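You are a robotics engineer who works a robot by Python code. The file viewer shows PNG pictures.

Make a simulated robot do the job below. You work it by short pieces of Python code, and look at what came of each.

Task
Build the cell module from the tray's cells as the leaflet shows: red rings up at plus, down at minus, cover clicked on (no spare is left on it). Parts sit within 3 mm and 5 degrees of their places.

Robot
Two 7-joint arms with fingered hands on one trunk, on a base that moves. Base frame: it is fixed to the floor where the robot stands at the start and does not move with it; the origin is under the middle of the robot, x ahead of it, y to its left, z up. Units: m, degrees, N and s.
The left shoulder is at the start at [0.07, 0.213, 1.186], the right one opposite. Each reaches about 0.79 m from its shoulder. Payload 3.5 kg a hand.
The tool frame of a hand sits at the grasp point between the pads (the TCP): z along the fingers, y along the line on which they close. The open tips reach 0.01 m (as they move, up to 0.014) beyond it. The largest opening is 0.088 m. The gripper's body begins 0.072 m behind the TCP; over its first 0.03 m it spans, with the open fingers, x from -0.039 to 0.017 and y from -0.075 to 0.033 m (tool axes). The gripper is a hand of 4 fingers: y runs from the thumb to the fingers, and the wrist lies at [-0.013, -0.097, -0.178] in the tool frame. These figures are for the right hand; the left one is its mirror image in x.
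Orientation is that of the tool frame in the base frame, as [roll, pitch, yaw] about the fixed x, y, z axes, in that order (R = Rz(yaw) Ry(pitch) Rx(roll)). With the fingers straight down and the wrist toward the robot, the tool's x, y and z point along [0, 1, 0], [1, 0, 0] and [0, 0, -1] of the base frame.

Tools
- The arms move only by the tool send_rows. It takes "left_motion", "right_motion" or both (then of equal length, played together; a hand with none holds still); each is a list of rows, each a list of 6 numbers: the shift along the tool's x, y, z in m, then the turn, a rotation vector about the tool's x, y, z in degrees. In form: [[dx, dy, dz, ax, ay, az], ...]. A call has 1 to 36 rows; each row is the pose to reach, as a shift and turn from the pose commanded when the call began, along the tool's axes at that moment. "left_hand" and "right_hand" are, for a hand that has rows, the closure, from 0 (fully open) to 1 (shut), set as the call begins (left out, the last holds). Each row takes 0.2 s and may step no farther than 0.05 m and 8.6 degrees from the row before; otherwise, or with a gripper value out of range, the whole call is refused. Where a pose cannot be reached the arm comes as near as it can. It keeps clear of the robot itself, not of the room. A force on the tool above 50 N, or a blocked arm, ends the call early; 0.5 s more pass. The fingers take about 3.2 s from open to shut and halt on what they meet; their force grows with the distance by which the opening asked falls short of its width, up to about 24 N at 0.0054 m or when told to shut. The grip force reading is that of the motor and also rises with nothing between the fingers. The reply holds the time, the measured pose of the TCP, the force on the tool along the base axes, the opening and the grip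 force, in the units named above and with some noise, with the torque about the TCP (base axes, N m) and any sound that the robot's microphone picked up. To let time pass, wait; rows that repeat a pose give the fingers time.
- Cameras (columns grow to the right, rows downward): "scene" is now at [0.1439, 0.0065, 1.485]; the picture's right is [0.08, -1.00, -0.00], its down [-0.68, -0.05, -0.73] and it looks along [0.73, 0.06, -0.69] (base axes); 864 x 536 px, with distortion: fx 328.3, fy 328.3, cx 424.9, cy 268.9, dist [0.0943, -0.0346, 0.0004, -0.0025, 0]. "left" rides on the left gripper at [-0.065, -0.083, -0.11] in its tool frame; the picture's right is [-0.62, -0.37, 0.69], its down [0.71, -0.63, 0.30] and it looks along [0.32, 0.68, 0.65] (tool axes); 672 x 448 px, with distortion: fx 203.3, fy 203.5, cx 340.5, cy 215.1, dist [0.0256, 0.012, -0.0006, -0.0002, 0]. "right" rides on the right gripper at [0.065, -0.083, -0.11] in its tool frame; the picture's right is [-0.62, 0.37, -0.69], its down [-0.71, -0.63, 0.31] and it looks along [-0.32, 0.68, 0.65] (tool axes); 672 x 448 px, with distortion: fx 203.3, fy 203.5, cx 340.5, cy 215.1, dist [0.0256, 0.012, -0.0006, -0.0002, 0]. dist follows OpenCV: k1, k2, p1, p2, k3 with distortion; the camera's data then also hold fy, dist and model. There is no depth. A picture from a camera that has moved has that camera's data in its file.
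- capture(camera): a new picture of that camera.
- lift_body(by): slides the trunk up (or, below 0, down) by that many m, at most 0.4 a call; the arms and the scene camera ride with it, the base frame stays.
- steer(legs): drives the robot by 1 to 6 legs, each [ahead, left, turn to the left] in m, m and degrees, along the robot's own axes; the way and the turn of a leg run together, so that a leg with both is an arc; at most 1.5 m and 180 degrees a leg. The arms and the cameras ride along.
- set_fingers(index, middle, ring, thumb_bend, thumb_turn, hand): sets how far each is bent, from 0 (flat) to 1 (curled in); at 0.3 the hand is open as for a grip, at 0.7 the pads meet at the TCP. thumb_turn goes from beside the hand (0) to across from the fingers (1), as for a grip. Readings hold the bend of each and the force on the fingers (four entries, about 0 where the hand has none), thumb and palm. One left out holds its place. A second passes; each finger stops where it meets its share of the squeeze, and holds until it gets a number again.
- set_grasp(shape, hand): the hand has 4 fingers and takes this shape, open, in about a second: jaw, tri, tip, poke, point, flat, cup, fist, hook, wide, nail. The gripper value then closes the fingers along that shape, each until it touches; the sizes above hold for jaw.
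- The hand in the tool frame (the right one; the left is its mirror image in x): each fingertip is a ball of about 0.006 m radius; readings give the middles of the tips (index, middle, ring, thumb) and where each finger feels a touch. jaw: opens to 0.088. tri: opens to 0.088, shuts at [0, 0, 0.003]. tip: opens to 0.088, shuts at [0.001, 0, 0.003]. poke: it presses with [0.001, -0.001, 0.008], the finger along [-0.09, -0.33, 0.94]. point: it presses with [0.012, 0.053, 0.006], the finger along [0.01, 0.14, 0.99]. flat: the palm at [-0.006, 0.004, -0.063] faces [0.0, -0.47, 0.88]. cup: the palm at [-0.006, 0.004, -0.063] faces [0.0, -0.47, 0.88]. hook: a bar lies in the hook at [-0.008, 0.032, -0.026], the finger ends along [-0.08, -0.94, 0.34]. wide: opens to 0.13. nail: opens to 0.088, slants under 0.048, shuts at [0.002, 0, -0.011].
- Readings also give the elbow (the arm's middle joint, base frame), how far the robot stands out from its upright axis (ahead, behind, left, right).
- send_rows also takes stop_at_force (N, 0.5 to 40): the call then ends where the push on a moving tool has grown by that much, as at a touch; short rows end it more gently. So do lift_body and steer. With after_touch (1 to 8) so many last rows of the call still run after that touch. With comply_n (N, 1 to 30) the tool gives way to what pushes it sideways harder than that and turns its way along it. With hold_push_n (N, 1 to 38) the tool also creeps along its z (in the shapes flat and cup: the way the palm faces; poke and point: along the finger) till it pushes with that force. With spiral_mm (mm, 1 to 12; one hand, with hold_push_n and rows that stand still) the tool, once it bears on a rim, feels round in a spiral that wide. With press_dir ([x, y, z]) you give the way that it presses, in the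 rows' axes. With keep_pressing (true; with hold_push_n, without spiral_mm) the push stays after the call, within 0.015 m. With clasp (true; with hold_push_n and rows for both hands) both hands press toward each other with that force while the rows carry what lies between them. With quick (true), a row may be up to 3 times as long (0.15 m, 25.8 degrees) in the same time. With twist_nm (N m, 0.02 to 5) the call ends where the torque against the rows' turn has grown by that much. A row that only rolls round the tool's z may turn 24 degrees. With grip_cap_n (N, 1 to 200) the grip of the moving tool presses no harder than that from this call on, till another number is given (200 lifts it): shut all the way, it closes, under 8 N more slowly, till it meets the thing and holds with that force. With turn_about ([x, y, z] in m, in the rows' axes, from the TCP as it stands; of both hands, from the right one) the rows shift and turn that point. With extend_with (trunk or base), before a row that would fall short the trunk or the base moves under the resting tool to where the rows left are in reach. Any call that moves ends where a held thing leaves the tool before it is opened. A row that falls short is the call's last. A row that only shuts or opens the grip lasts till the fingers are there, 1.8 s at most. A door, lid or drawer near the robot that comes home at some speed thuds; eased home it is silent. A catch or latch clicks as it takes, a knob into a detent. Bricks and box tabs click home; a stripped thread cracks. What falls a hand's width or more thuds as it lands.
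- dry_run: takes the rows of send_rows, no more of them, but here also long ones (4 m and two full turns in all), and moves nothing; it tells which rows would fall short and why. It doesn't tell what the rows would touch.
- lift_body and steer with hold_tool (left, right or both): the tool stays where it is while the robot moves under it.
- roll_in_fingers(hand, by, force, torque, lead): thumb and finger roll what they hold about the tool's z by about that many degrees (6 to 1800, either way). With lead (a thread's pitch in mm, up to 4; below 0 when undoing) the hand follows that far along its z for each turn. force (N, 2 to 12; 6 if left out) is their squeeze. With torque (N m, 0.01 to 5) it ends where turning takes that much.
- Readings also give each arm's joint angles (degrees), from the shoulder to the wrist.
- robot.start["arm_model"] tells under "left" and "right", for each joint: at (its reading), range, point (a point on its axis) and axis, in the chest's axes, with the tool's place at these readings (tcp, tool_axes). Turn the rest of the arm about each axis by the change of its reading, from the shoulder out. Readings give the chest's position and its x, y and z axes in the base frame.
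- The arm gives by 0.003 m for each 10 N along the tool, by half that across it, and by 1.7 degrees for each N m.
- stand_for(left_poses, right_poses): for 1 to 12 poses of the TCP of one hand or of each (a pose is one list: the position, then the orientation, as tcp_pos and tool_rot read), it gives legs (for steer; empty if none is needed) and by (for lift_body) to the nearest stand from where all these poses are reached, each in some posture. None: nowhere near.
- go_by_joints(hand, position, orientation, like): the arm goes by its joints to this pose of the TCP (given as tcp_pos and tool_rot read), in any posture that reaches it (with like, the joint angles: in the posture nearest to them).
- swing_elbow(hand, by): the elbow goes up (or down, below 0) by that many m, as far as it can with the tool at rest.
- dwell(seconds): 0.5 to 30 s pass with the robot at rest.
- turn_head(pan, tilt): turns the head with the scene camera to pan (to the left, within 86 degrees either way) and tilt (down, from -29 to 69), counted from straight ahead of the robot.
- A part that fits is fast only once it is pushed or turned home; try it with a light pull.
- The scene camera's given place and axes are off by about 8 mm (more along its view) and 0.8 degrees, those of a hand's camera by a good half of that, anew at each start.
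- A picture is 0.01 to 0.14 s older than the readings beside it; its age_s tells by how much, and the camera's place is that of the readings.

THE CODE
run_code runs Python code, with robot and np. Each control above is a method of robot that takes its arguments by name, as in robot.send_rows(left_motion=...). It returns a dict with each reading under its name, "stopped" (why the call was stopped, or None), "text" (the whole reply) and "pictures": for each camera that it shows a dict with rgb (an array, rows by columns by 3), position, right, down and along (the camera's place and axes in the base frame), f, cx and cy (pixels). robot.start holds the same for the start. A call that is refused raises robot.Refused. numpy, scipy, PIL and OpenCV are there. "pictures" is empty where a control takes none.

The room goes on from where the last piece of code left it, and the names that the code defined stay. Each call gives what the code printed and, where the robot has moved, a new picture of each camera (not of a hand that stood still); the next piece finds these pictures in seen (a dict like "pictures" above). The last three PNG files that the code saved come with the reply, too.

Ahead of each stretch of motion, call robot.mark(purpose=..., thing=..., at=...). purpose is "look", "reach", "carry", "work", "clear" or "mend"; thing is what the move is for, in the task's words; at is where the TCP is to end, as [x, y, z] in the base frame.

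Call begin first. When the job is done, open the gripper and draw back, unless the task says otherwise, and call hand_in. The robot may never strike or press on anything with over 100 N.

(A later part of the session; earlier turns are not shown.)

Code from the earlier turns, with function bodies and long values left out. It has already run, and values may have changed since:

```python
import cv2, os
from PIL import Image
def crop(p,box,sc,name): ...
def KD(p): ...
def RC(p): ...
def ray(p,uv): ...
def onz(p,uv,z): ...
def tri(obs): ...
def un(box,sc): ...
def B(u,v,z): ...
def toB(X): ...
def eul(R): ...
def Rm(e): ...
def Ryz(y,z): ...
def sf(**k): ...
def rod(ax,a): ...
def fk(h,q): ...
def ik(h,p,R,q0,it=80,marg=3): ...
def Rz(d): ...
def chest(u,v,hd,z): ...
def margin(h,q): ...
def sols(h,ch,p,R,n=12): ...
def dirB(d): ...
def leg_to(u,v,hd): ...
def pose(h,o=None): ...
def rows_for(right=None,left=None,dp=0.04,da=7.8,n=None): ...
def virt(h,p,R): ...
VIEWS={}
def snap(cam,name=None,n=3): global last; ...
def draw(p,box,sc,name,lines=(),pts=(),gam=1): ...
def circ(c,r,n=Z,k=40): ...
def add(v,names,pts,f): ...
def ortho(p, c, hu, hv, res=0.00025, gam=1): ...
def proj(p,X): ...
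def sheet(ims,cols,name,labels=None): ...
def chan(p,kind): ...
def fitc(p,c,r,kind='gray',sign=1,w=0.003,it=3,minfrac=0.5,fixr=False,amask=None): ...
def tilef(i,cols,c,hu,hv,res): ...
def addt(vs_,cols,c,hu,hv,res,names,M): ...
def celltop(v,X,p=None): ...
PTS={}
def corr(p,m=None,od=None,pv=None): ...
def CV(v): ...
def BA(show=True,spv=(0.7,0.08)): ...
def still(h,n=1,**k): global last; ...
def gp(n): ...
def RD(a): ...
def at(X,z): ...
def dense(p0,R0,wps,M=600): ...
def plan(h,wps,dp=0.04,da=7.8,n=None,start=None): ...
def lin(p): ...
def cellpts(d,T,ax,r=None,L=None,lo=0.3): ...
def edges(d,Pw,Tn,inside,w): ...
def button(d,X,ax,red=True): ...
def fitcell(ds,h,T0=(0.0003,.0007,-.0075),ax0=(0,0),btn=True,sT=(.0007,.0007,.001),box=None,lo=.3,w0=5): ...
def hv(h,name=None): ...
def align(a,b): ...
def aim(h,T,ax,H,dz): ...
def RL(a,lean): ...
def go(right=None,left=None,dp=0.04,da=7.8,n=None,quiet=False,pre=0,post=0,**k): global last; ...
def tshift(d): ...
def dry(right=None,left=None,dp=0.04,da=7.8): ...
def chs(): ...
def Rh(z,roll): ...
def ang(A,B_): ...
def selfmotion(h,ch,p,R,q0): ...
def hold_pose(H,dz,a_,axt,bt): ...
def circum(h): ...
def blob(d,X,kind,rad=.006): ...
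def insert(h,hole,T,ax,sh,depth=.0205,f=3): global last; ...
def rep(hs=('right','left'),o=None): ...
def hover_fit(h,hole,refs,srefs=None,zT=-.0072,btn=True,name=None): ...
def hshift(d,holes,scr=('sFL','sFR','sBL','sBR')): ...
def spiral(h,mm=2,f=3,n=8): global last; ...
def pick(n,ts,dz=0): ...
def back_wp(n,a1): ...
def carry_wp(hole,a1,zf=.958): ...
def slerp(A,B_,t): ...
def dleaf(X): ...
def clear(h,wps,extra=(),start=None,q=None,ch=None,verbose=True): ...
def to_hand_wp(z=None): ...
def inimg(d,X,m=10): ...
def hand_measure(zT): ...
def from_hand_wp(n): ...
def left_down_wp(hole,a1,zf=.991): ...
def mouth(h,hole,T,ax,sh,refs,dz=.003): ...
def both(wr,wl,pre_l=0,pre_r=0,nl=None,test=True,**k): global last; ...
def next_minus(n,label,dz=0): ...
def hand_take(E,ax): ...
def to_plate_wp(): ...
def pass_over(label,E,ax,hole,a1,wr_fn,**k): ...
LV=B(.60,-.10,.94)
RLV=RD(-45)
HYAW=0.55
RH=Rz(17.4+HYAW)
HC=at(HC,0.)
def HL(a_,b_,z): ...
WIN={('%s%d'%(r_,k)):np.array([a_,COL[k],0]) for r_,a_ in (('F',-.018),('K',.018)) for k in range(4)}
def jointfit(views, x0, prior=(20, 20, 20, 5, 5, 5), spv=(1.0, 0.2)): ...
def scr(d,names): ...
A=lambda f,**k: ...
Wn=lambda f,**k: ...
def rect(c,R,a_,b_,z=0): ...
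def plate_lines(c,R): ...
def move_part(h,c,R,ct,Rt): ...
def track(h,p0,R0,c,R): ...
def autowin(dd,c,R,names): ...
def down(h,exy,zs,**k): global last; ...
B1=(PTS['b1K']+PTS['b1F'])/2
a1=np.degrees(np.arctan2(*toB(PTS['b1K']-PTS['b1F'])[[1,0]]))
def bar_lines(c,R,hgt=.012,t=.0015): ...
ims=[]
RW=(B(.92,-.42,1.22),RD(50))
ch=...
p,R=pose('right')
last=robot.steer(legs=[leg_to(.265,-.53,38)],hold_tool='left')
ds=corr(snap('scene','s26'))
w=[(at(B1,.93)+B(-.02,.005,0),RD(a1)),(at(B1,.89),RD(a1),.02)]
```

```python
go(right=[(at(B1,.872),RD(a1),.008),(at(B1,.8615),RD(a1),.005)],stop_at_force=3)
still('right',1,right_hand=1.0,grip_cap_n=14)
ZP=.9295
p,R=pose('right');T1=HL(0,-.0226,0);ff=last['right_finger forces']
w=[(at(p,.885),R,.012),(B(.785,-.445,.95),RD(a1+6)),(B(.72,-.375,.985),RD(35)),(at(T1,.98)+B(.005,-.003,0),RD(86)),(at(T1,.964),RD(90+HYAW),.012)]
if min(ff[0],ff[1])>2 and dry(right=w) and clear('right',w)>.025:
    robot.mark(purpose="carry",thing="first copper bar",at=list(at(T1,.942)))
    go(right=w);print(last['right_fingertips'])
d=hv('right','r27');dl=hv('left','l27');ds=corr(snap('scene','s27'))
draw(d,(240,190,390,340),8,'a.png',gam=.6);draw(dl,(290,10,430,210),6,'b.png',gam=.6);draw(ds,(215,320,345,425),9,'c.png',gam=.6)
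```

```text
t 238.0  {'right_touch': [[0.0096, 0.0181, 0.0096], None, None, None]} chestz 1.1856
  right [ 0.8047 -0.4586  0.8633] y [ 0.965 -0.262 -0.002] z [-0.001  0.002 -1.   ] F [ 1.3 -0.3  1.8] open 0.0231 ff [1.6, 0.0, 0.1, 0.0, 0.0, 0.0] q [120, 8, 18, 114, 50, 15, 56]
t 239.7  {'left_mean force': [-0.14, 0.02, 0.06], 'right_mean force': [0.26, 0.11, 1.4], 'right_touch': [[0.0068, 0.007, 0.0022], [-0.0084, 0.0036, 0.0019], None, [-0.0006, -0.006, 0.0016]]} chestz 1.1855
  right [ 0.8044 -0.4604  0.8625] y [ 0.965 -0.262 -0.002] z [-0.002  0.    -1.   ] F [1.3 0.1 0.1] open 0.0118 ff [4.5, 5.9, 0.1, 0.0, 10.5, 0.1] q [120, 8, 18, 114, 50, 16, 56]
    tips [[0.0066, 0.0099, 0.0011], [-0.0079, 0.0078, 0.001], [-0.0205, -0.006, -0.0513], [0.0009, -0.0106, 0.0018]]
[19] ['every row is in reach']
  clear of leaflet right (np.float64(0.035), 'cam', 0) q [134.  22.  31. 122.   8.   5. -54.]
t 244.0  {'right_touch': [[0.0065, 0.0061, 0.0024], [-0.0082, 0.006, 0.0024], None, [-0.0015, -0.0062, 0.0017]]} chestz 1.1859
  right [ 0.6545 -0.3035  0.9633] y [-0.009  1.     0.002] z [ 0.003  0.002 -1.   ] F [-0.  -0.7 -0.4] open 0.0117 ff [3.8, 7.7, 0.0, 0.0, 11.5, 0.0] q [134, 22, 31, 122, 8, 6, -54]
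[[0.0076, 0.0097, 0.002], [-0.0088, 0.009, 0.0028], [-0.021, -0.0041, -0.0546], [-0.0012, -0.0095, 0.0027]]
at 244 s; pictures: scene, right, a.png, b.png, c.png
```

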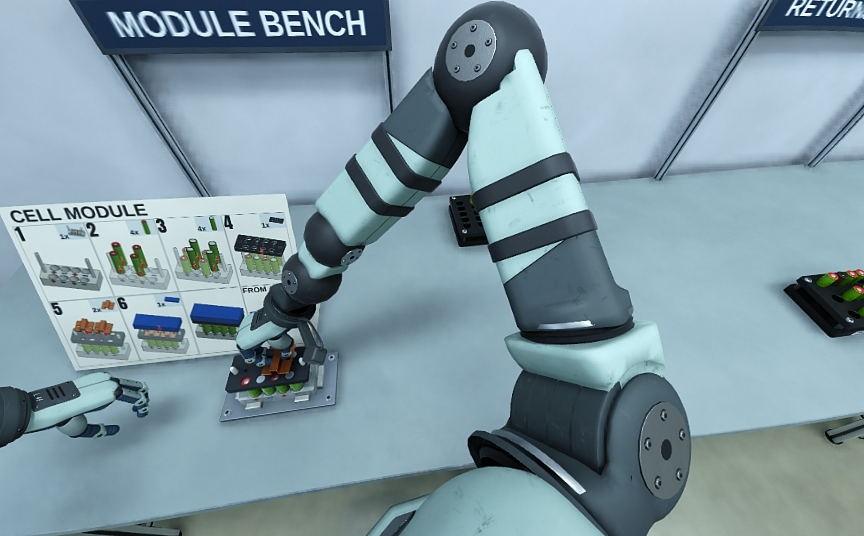

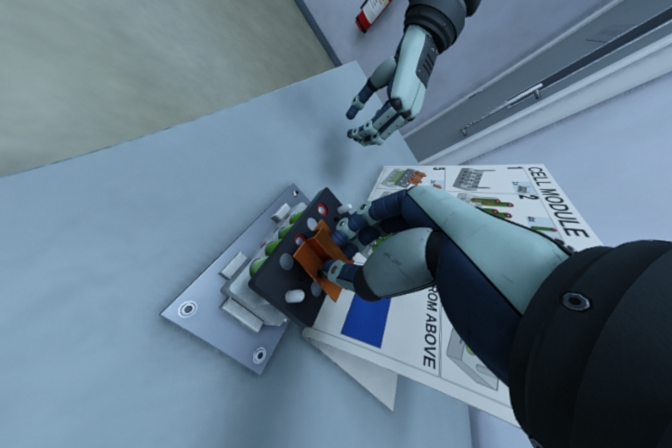

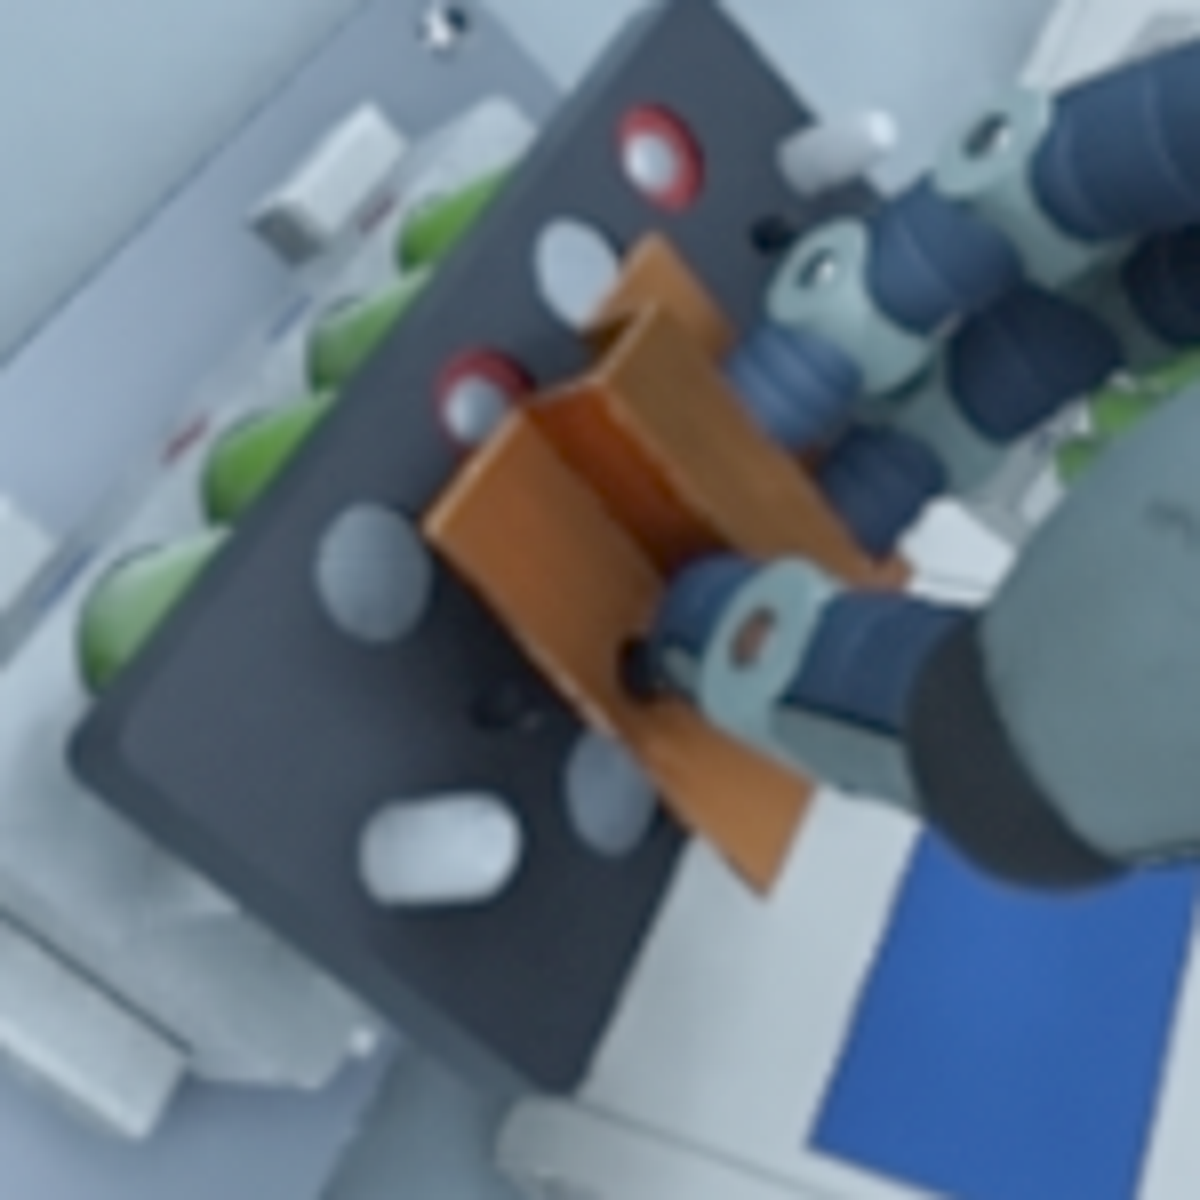

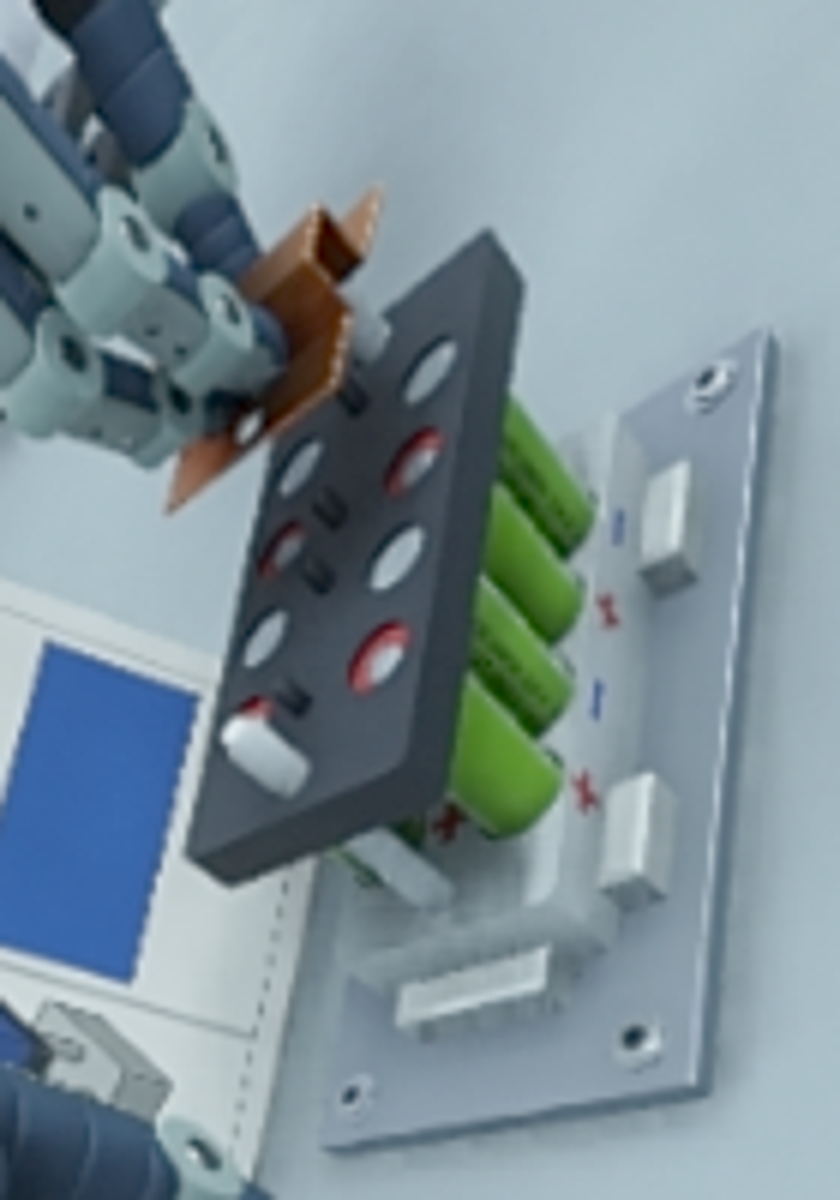

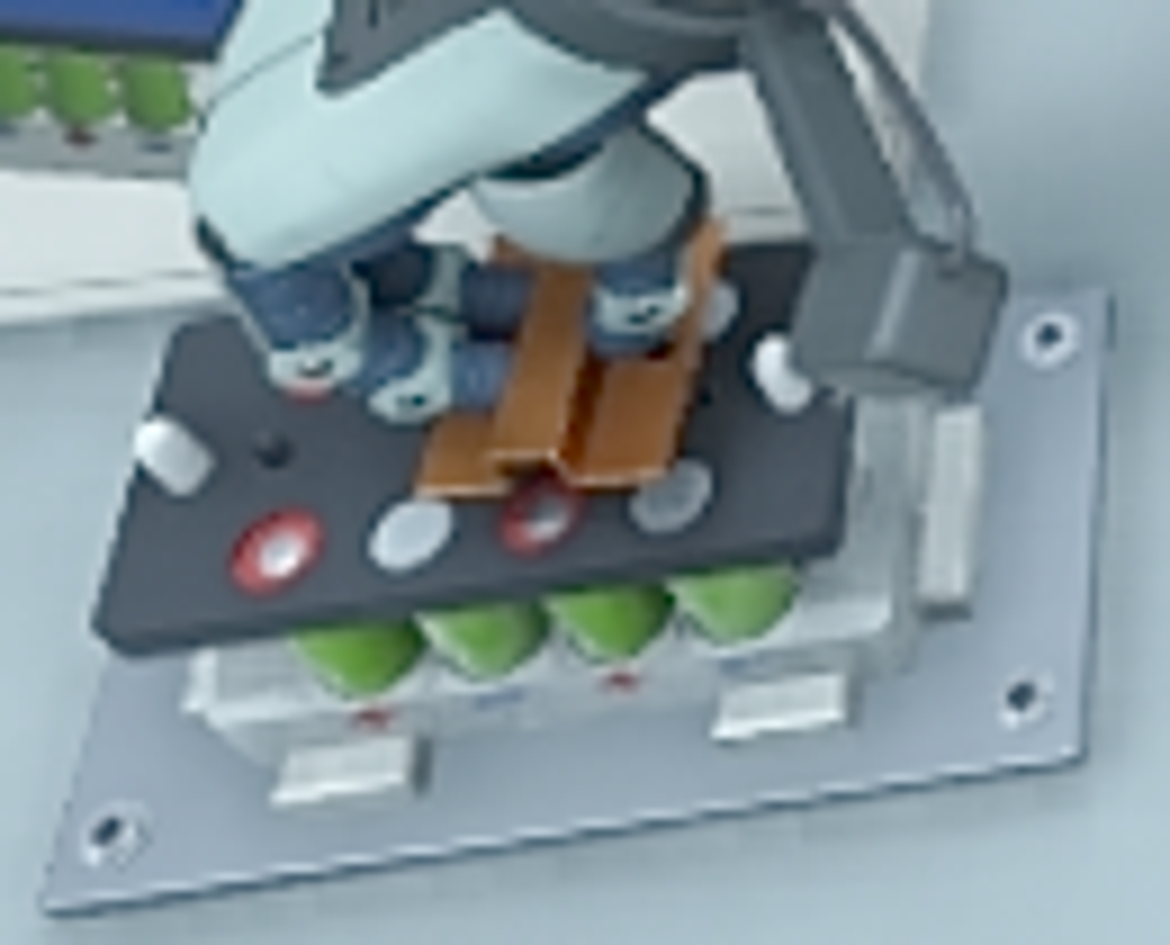

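```python
for n,w_ in WIN.items():
    if len(n)==2:PTS['w'+n]=HL(w_[0],w_[1],ZP)
BA_,BB,BR,BH=.0245,.0208,.0058,.011
BP=dict(FR=(-BA_,-BB,0),FL=(-BA_,BB,0),KR=(BA_,-BB,0),KL=(BA_,BB,0),rFR=(-BA_,-BR,BH),rFL=(-BA_,BR,BH),rKR=(BA_,-BR,BH),rKL=(BA_,BR,BH),hL=(0,.0146,0),hR=(0,-.0146,0),bFR=(-BA_,-BR,0),bFL=(-BA_,BR,0))
Bn=lambda f,**k:[(np.array(BP[n]),np.array(f(*q))) for n,q in k.items()]
a=un((240,190),8);b=un((290,10),6);c=un((215,320),9)
RB=Bn(a,FR=(430,525),FL=(655,231),KR=(766,897),rFR=(598,383),rFL=(653,300))
LREF=A(b,wF0=(379,656),wF1=(397,557),wF2=(414,461),wF3=(431,371),wK1=(264,637),wK2=(282,549),wK3=(299,466))
vw=[(d,A(a,wF0=(660,156),wF3=(375,571),wF2=(487,400),wK3=(614,790),wF1=(581,273)),RB),
(dl,LREF,Bn(b,FR=(379,186),FL=(338,386),KL=(165,512),rFR=(319,204),rFL=(310,261),hL=(249,426))),
(ds,A(c,wF0=(277,551),wF1=(411,533),wF2=(541,514),wF3=(672,496)),Bn(c,FL=(416,493),FR=(668,474),KR=(724,222),rFL=(492,460),rFR=(560,455)))]
cB,RBr,cams=jointfit(vw,[0,-22.6,953,0,0,0],prior=(20,20,20,10,10,10))
def bar2(c,R): return [rect(c,R,BA_,BB,0),rect(c,R,BA_,BR,BH)]+[circ(c+R@np.array([0,s_*.0146,0]),.003,R[:,2]) for s_ in (1,-1)]
PINS=[circ(HL(0,b_,z),.0022) for b_ in (.0372,.008,-.008,-.0372) for z in (ZP,ZP+.0066)]
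draw(cams[0],(240,190,390,340),8,'a.png',bar2(cB,RBr)+PINS,gam=.6);draw(cams[1],(300,30,400,160),9,'b.png',bar2(cB,RBr)+PINS,gam=.6);draw(cams[2],(215,320,345,425),9,'c.png',bar2(cB,RBr)+PINS,gam=.6)
```

```text
part [ -0.26 -22.3  955.39  -0.82   1.58  -3.58] sd [0.16 0.2  0.21 0.48 0.34 0.32]
  cam [ 0.29 -0.54 -1.41  0.06  0.14  0.03] refs [ 0.2 -0.  -0.  -0.2  0.1  0.9 -0.1 -0.5  0.1 -0.2] pts [-0.4  0.4 -0.3  0.4  0.2  0.3 -0.1 -0.3  0.6 -0.4]
  cam [-0.35 -0.73 -0.18  0.03  0.12 -0.02] refs [-0.1  0.  -0.1 -0.1 -0.1  0.1 -0.2 -0.2  0.1 -0.   0.2  0.1  0.2 -0.1] pts [ 0.2  0.4 -0.5 -0.3  0.   0.4  0.3 -0.1 -0.4 -0.2  0.2  0.1]
  cam [-0.36  0.24 -0.19 -0.06 -0.03 -0.03] refs [ 0.1 -0.1  0.1 -0.1  0.2 -0.   0.1  0. ] pts [ 0.3  0.2 -0.2  0.   0.1 -0.1 -0.7  0.1 -0.4 -0. ]
at 244 s; pictures: a.png, b.png, c.png
```

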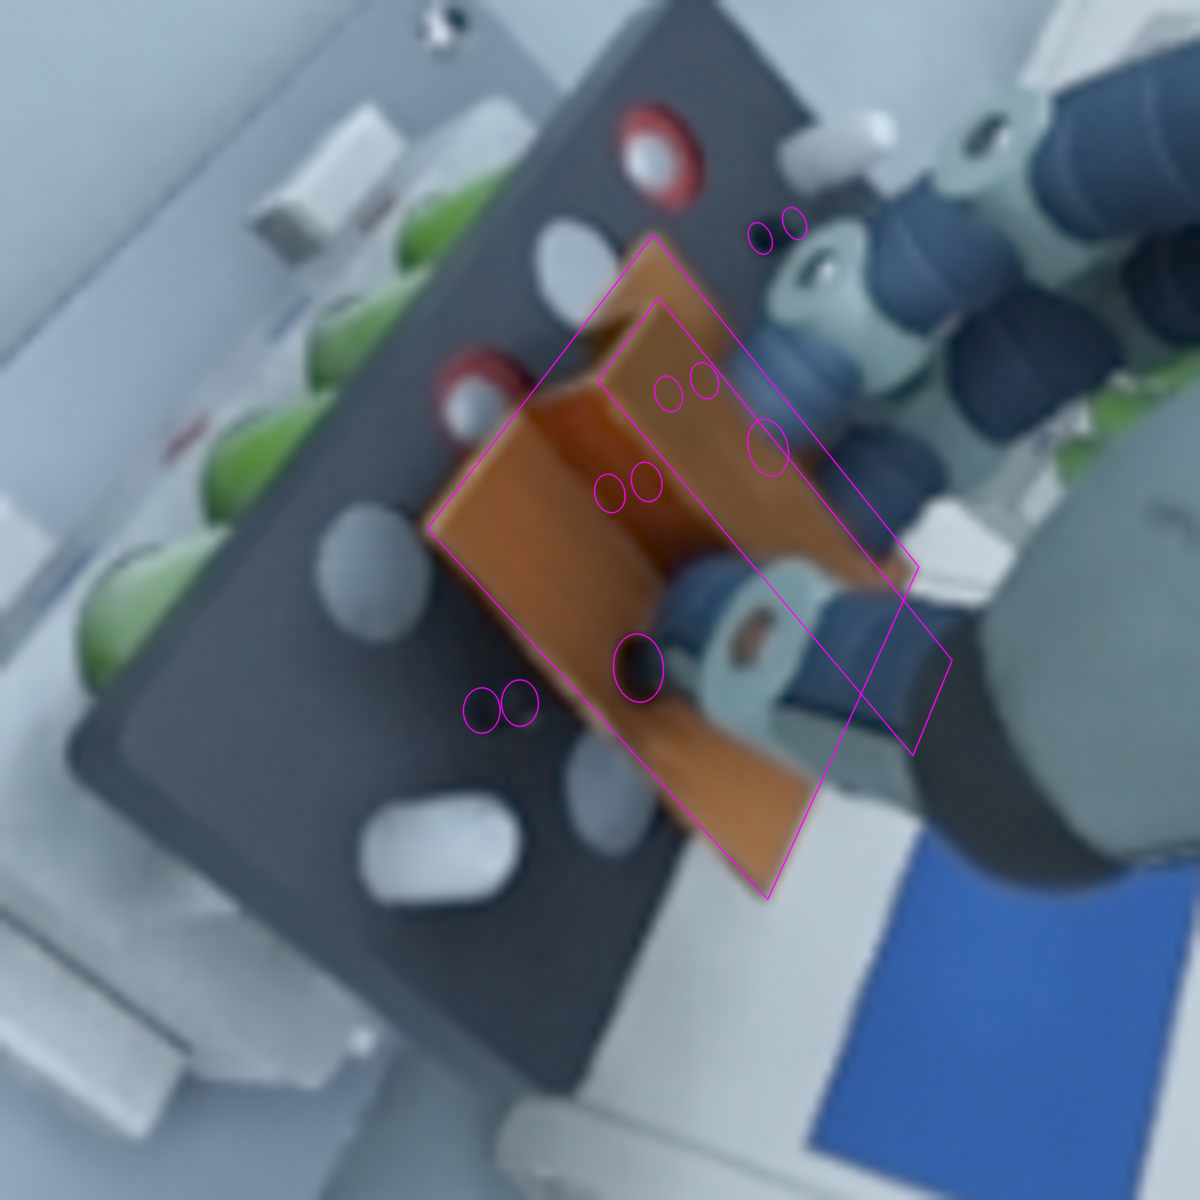

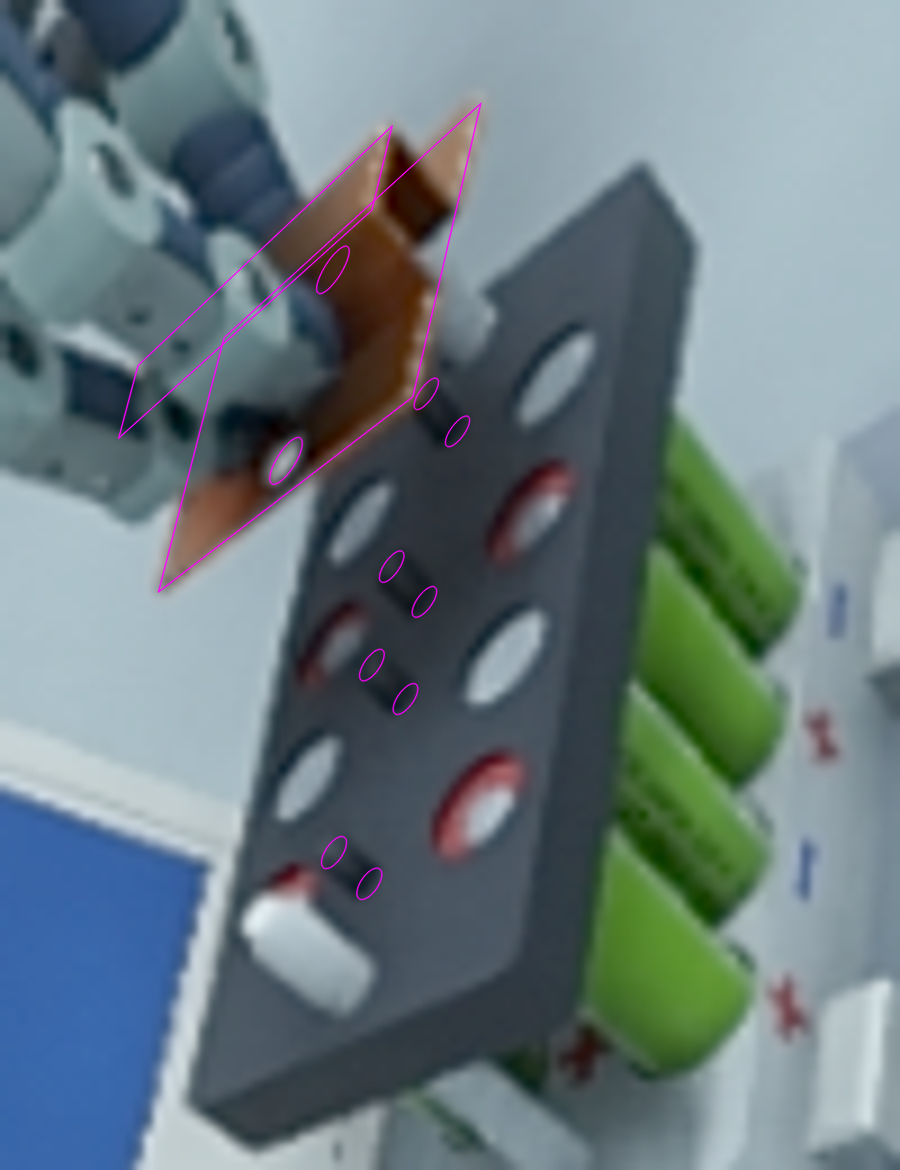

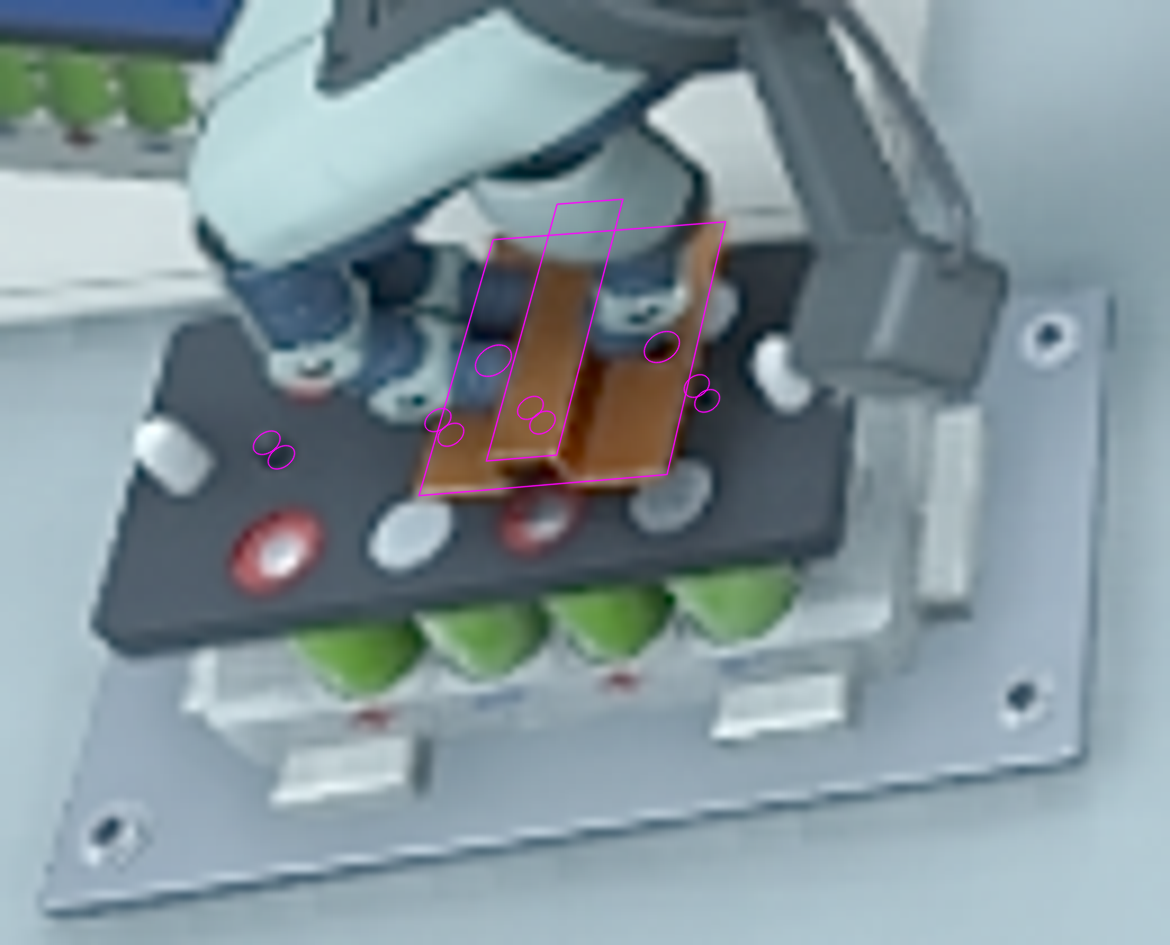

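```python
def autoref(dd,names):
    out=[]
    for n in names:
        plus=n[1] in '02';o=fitc(dd,PTS['w'+n],.0066,'R',-1,w=.0028,minfrac=.5)
        if o and o[2]<.3 and abs(o[1]-.0066)<.0007: out.append(('w'+n,proj(dd,o[0])[0]))
    print('  autoref',[n for n,_ in out]);return out
p0,R0=pose('right')
go(right=[move_part('right',cB,RBr,HL(0,-.0226,ZP+.0103),RH)],dp=.005)
cB,RBr=track('right',p0,R0,cB,RBr)
d=hv('right');dl=dict(dl,rgb=snap('left')['rgb']);ds=dict(ds,rgb=snap('scene')['rgb']);camsL,camsS=cams[1],cams[2]
draw(d,(240,190,390,340),8,'a.png',bar2(cB,RBr),gam=.6);draw(dict(camsL,rgb=dl['rgb']),(300,30,400,160),9,'b.png',bar2(HL(0,-.0226,ZP+.0103),RH)+[circ(PTS['wF1'],.0066)],gam=.6);draw(dict(camsS,rgb=ds['rgb']),(215,320,345,425),9,'c.png',bar2(HL(0,-.0226,ZP+.0103),RH)+[circ(PTS['wF0'],.0066)],gam=.6)
```

```text
t 245.4  {'right_touch': [[0.0067, 0.0058, 0.0022], [-0.008, 0.0053, 0.0028], None, [-0.0011, -0.0058, 0.0019]]} chestz 1.1859
  right [ 0.6542 -0.304   0.9486] y [-0.068  0.998  0.014] z [ 0.03   0.016 -0.999] F [-0.7  1.   0.2] open 0.0115 ff [4.1, 6.6, 0.0, 0.0, 10.7, 0.1] q [131, 22, 30, 122, 6, 7, -60]
at 245 s; pictures: scene, right, a.png, b.png, c.png
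```

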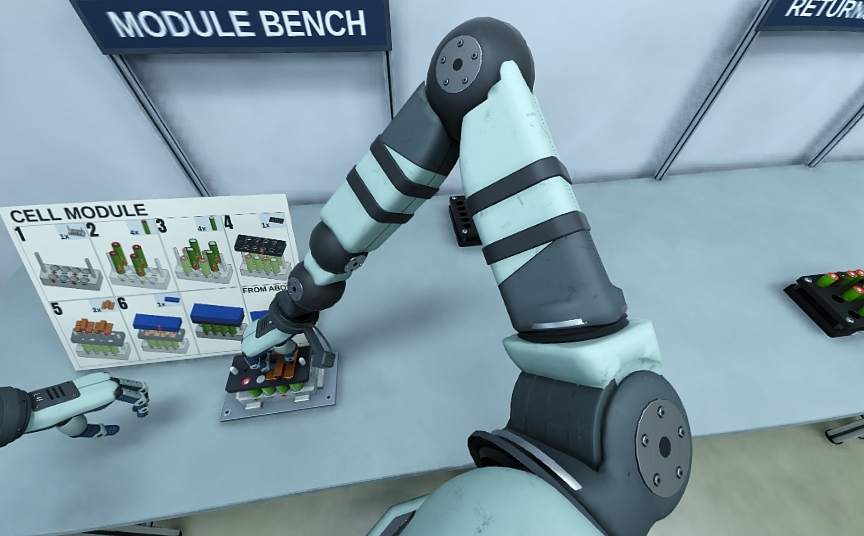

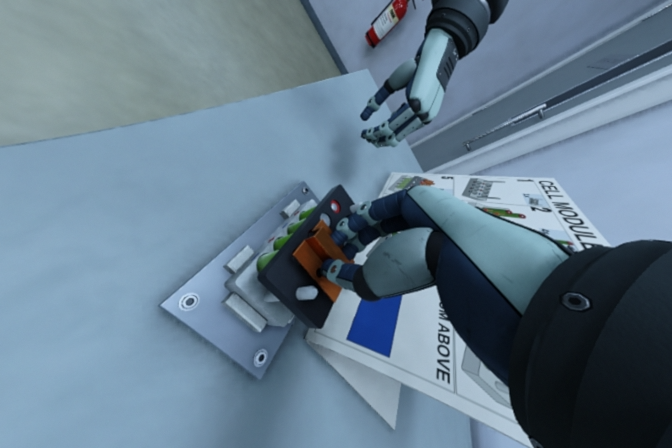

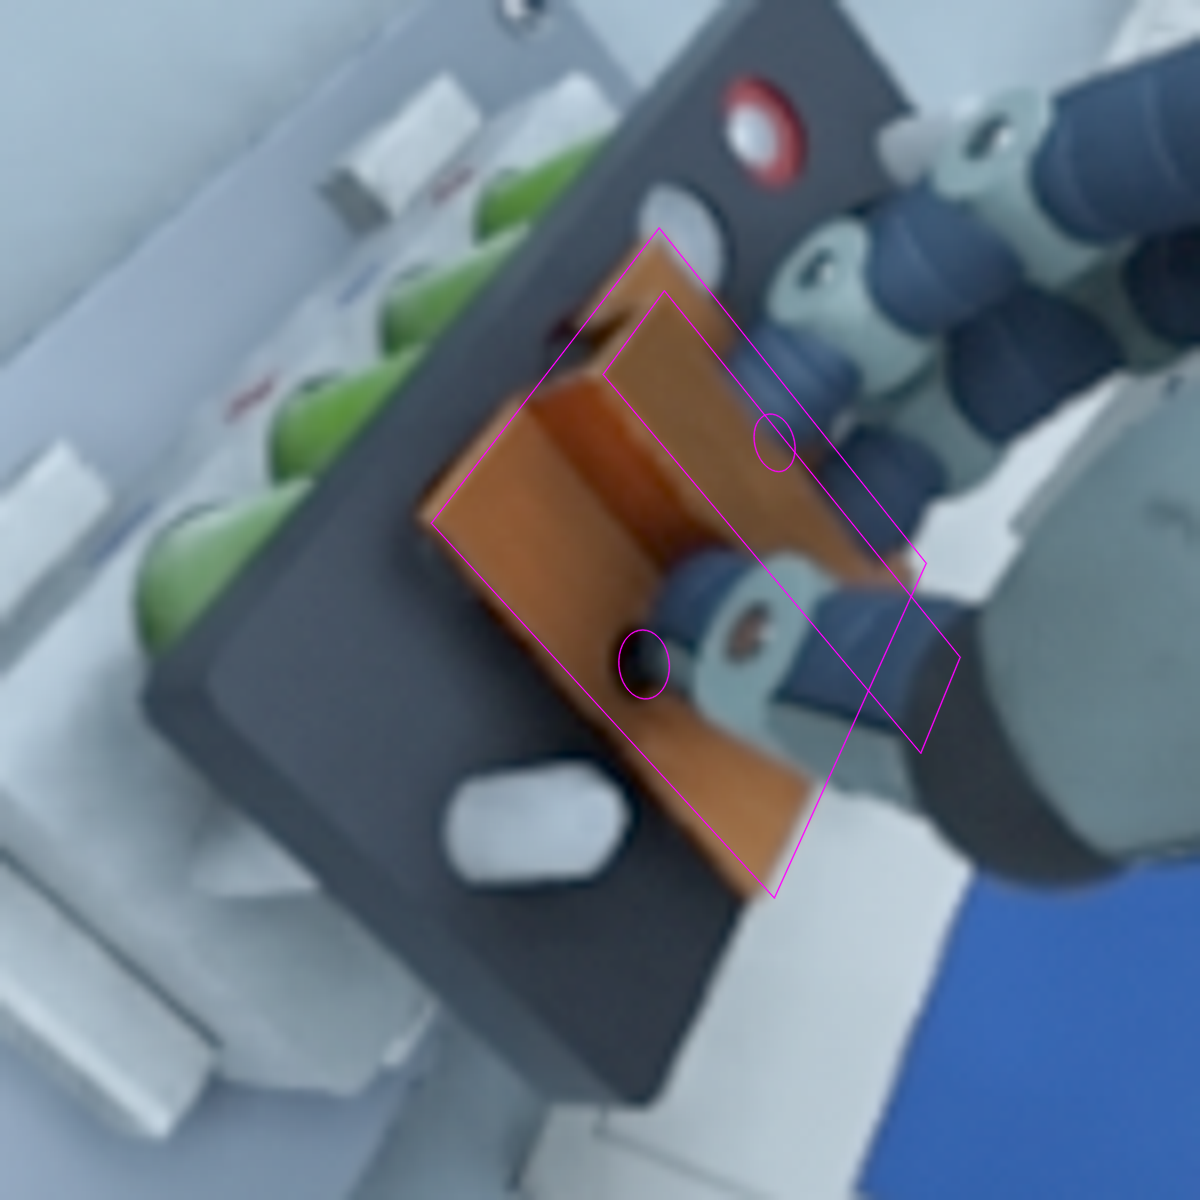

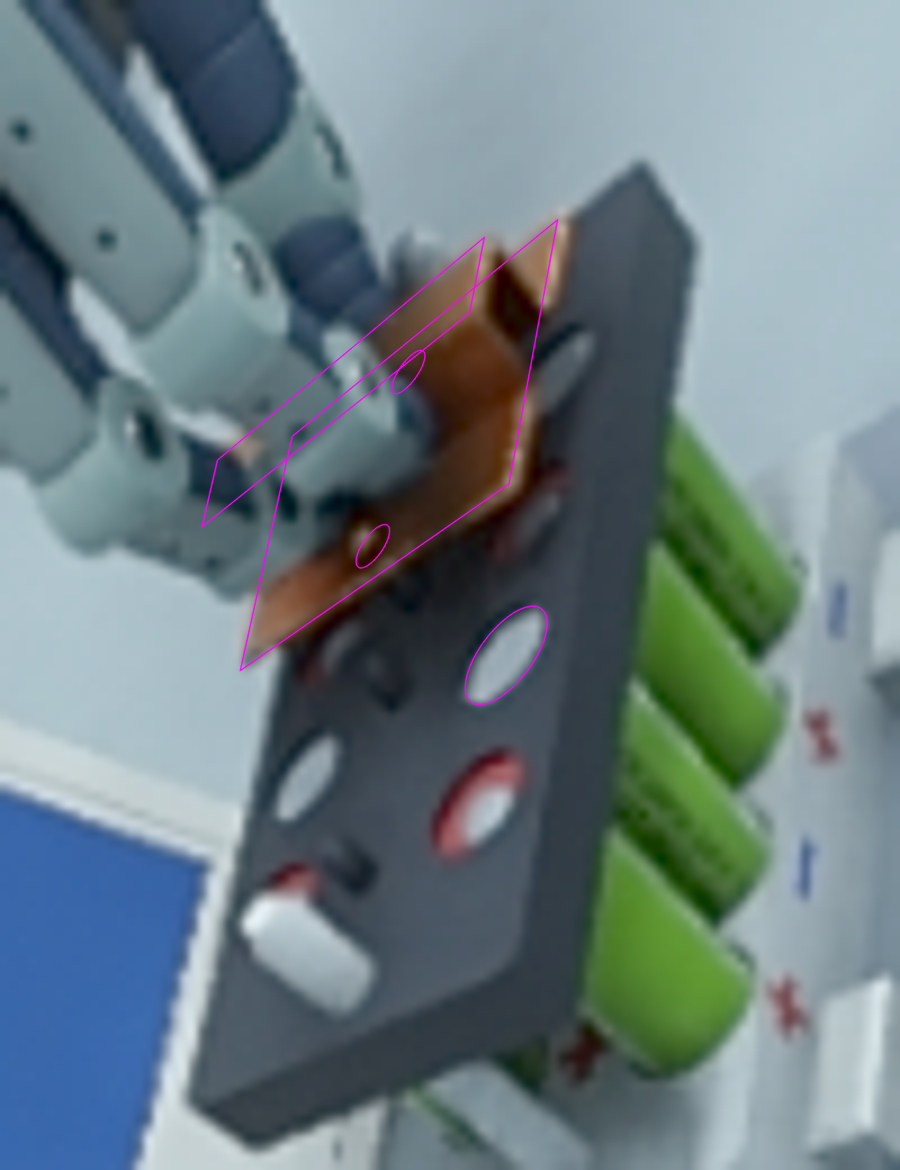

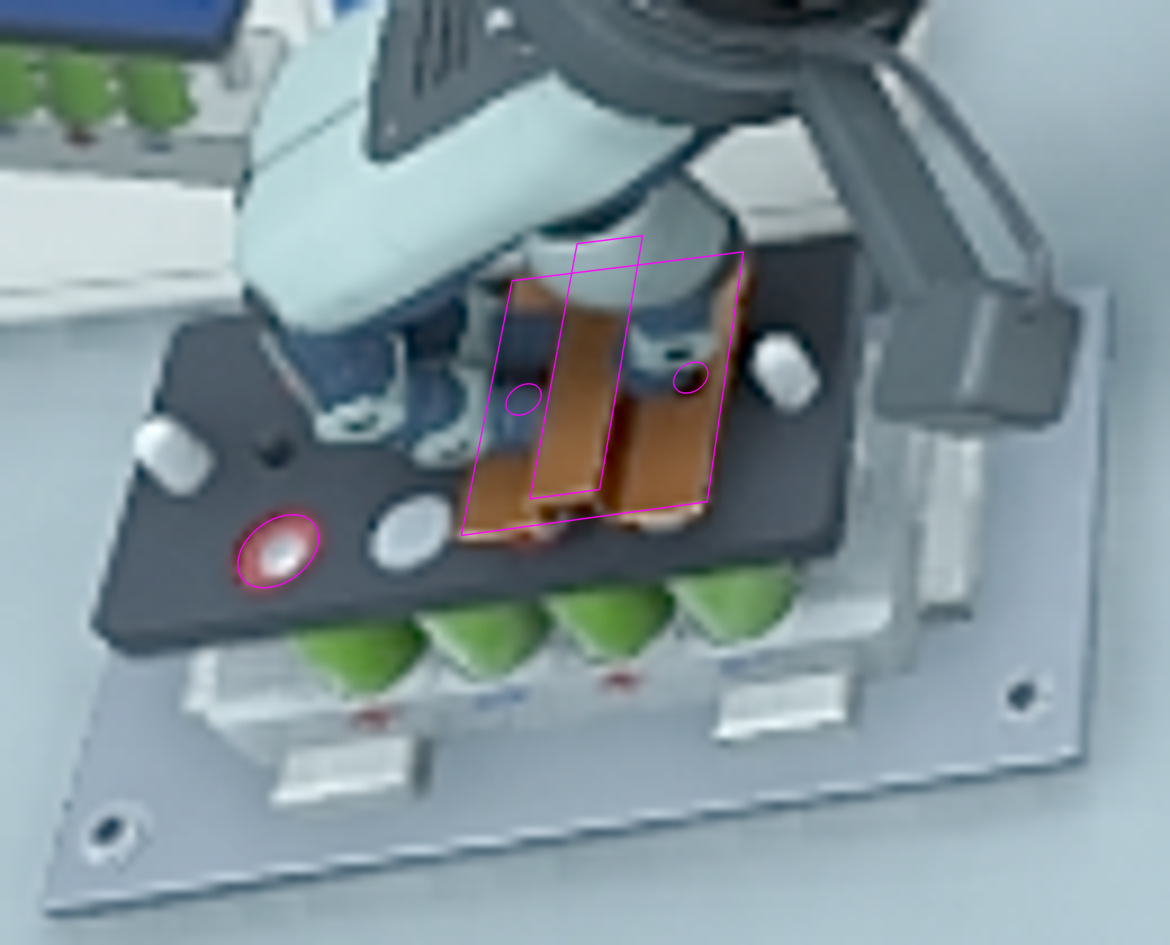

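```python
b2=un((300,30),9)
vw=[(d,A(a,wF0=(764,131))+scr(d,['sFR','sBR']),Bn(a,FR=(425,518),FL=(655,232),KR=(758,900),rFR=(594,375),rFL=(655,301))),
(dl,LREF,Bn(b2,FR=(567,216),FL=(522,482),KL=(244,664),rFR=(490,236),rFL=(481,312))),
(ds,A(c,wF0=(277,551),wF1=(411,533)),Bn(c,FL=(460,536),FR=(708,505),KR=(750,254),rFL=(536,501),rFR=(604,493)))]
cB,RBr,cams=jointfit(vw,[0,-22.6,940,0,0,0],prior=(20,20,20,10,10,10))
e=(HL(0,-.0226,0)-cB)*[1,1,0];print(toB(e))
if np.linalg.norm(e)<.002:
    down('right',e,[.0005,.001,.003,.005,.007,.009],stop_at_force=2.5)
    d=hv('right');draw(d,(240,190,390,340),8,'a.png',gam=.6);draw(dict(camsL,rgb=snap('left')['rgb']),(300,30,400,160),9,'b.png',bar2(HL(0,-.0226,ZP+.0015),RH)+[circ(PTS['wF1'],.0066)],gam=.6)
```

```text
part [ -0.67 -23.25 939.43   0.03  -0.17  -1.01] sd [0.19 0.22 0.22 0.43 0.33 0.27]
  cam [-0.42 -0.06 -1.76  0.14  0.02 -0.18] refs [ 0.3 -0.4 -0.   0.   0.1  0. ] pts [-0.3  0.3 -0.2  0.4  0.  -0.2 -0.   0.2  0.2 -0.7]
  cam [-0.37 -0.47 -0.04  0.1   0.13 -0.05] refs [-0.   0.  -0.  -0.   0.   0.1 -0.1 -0.1  0.2 -0.   0.2  0.1  0.3 -0. ] pts [-0.   0.  -0.9  0.2  0.1  0.   0.3 -0.1 -0.5 -0.1]
  cam [-0.36  0.36  0.06 -0.1  -0.03  0.03] refs [ 0.2 -0.1  0.1 -0.2] pts [ 0.4  0.   0.1  0.2 -0.1  0.1 -0.5  0.1 -0.3  0. ]
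[ 0.0007  0.0007 -0.    ]
t 247.1 STOPPED stopped in row 6 (right hand): the force on the tool changed by as much as was asked; the  {'right_touch': [[0.0072, 0.0065, 0.0025], [-0.0062, 0.0057, 0.003], None, [0.0, -0.0072, 0.0023]]} chestz 1.1859
  right [ 0.6544 -0.3041  0.9431] y [-0.068  0.998  0.016] z [ 0.03   0.018 -0.999] F [ 0.3 -1.   0. ] open 0.0114 ff [3.8, 7.1, 0.0, 0.1, 12.1, 0.0] q [130, 22, 30, 121, 5, 8, -60]
  went [ 0.1609 -0.1552 -5.5   ] torque [ 0.0197 -0.0376  0.03  ]
at 247 s; pictures: scene, right, a.png, b.png
```

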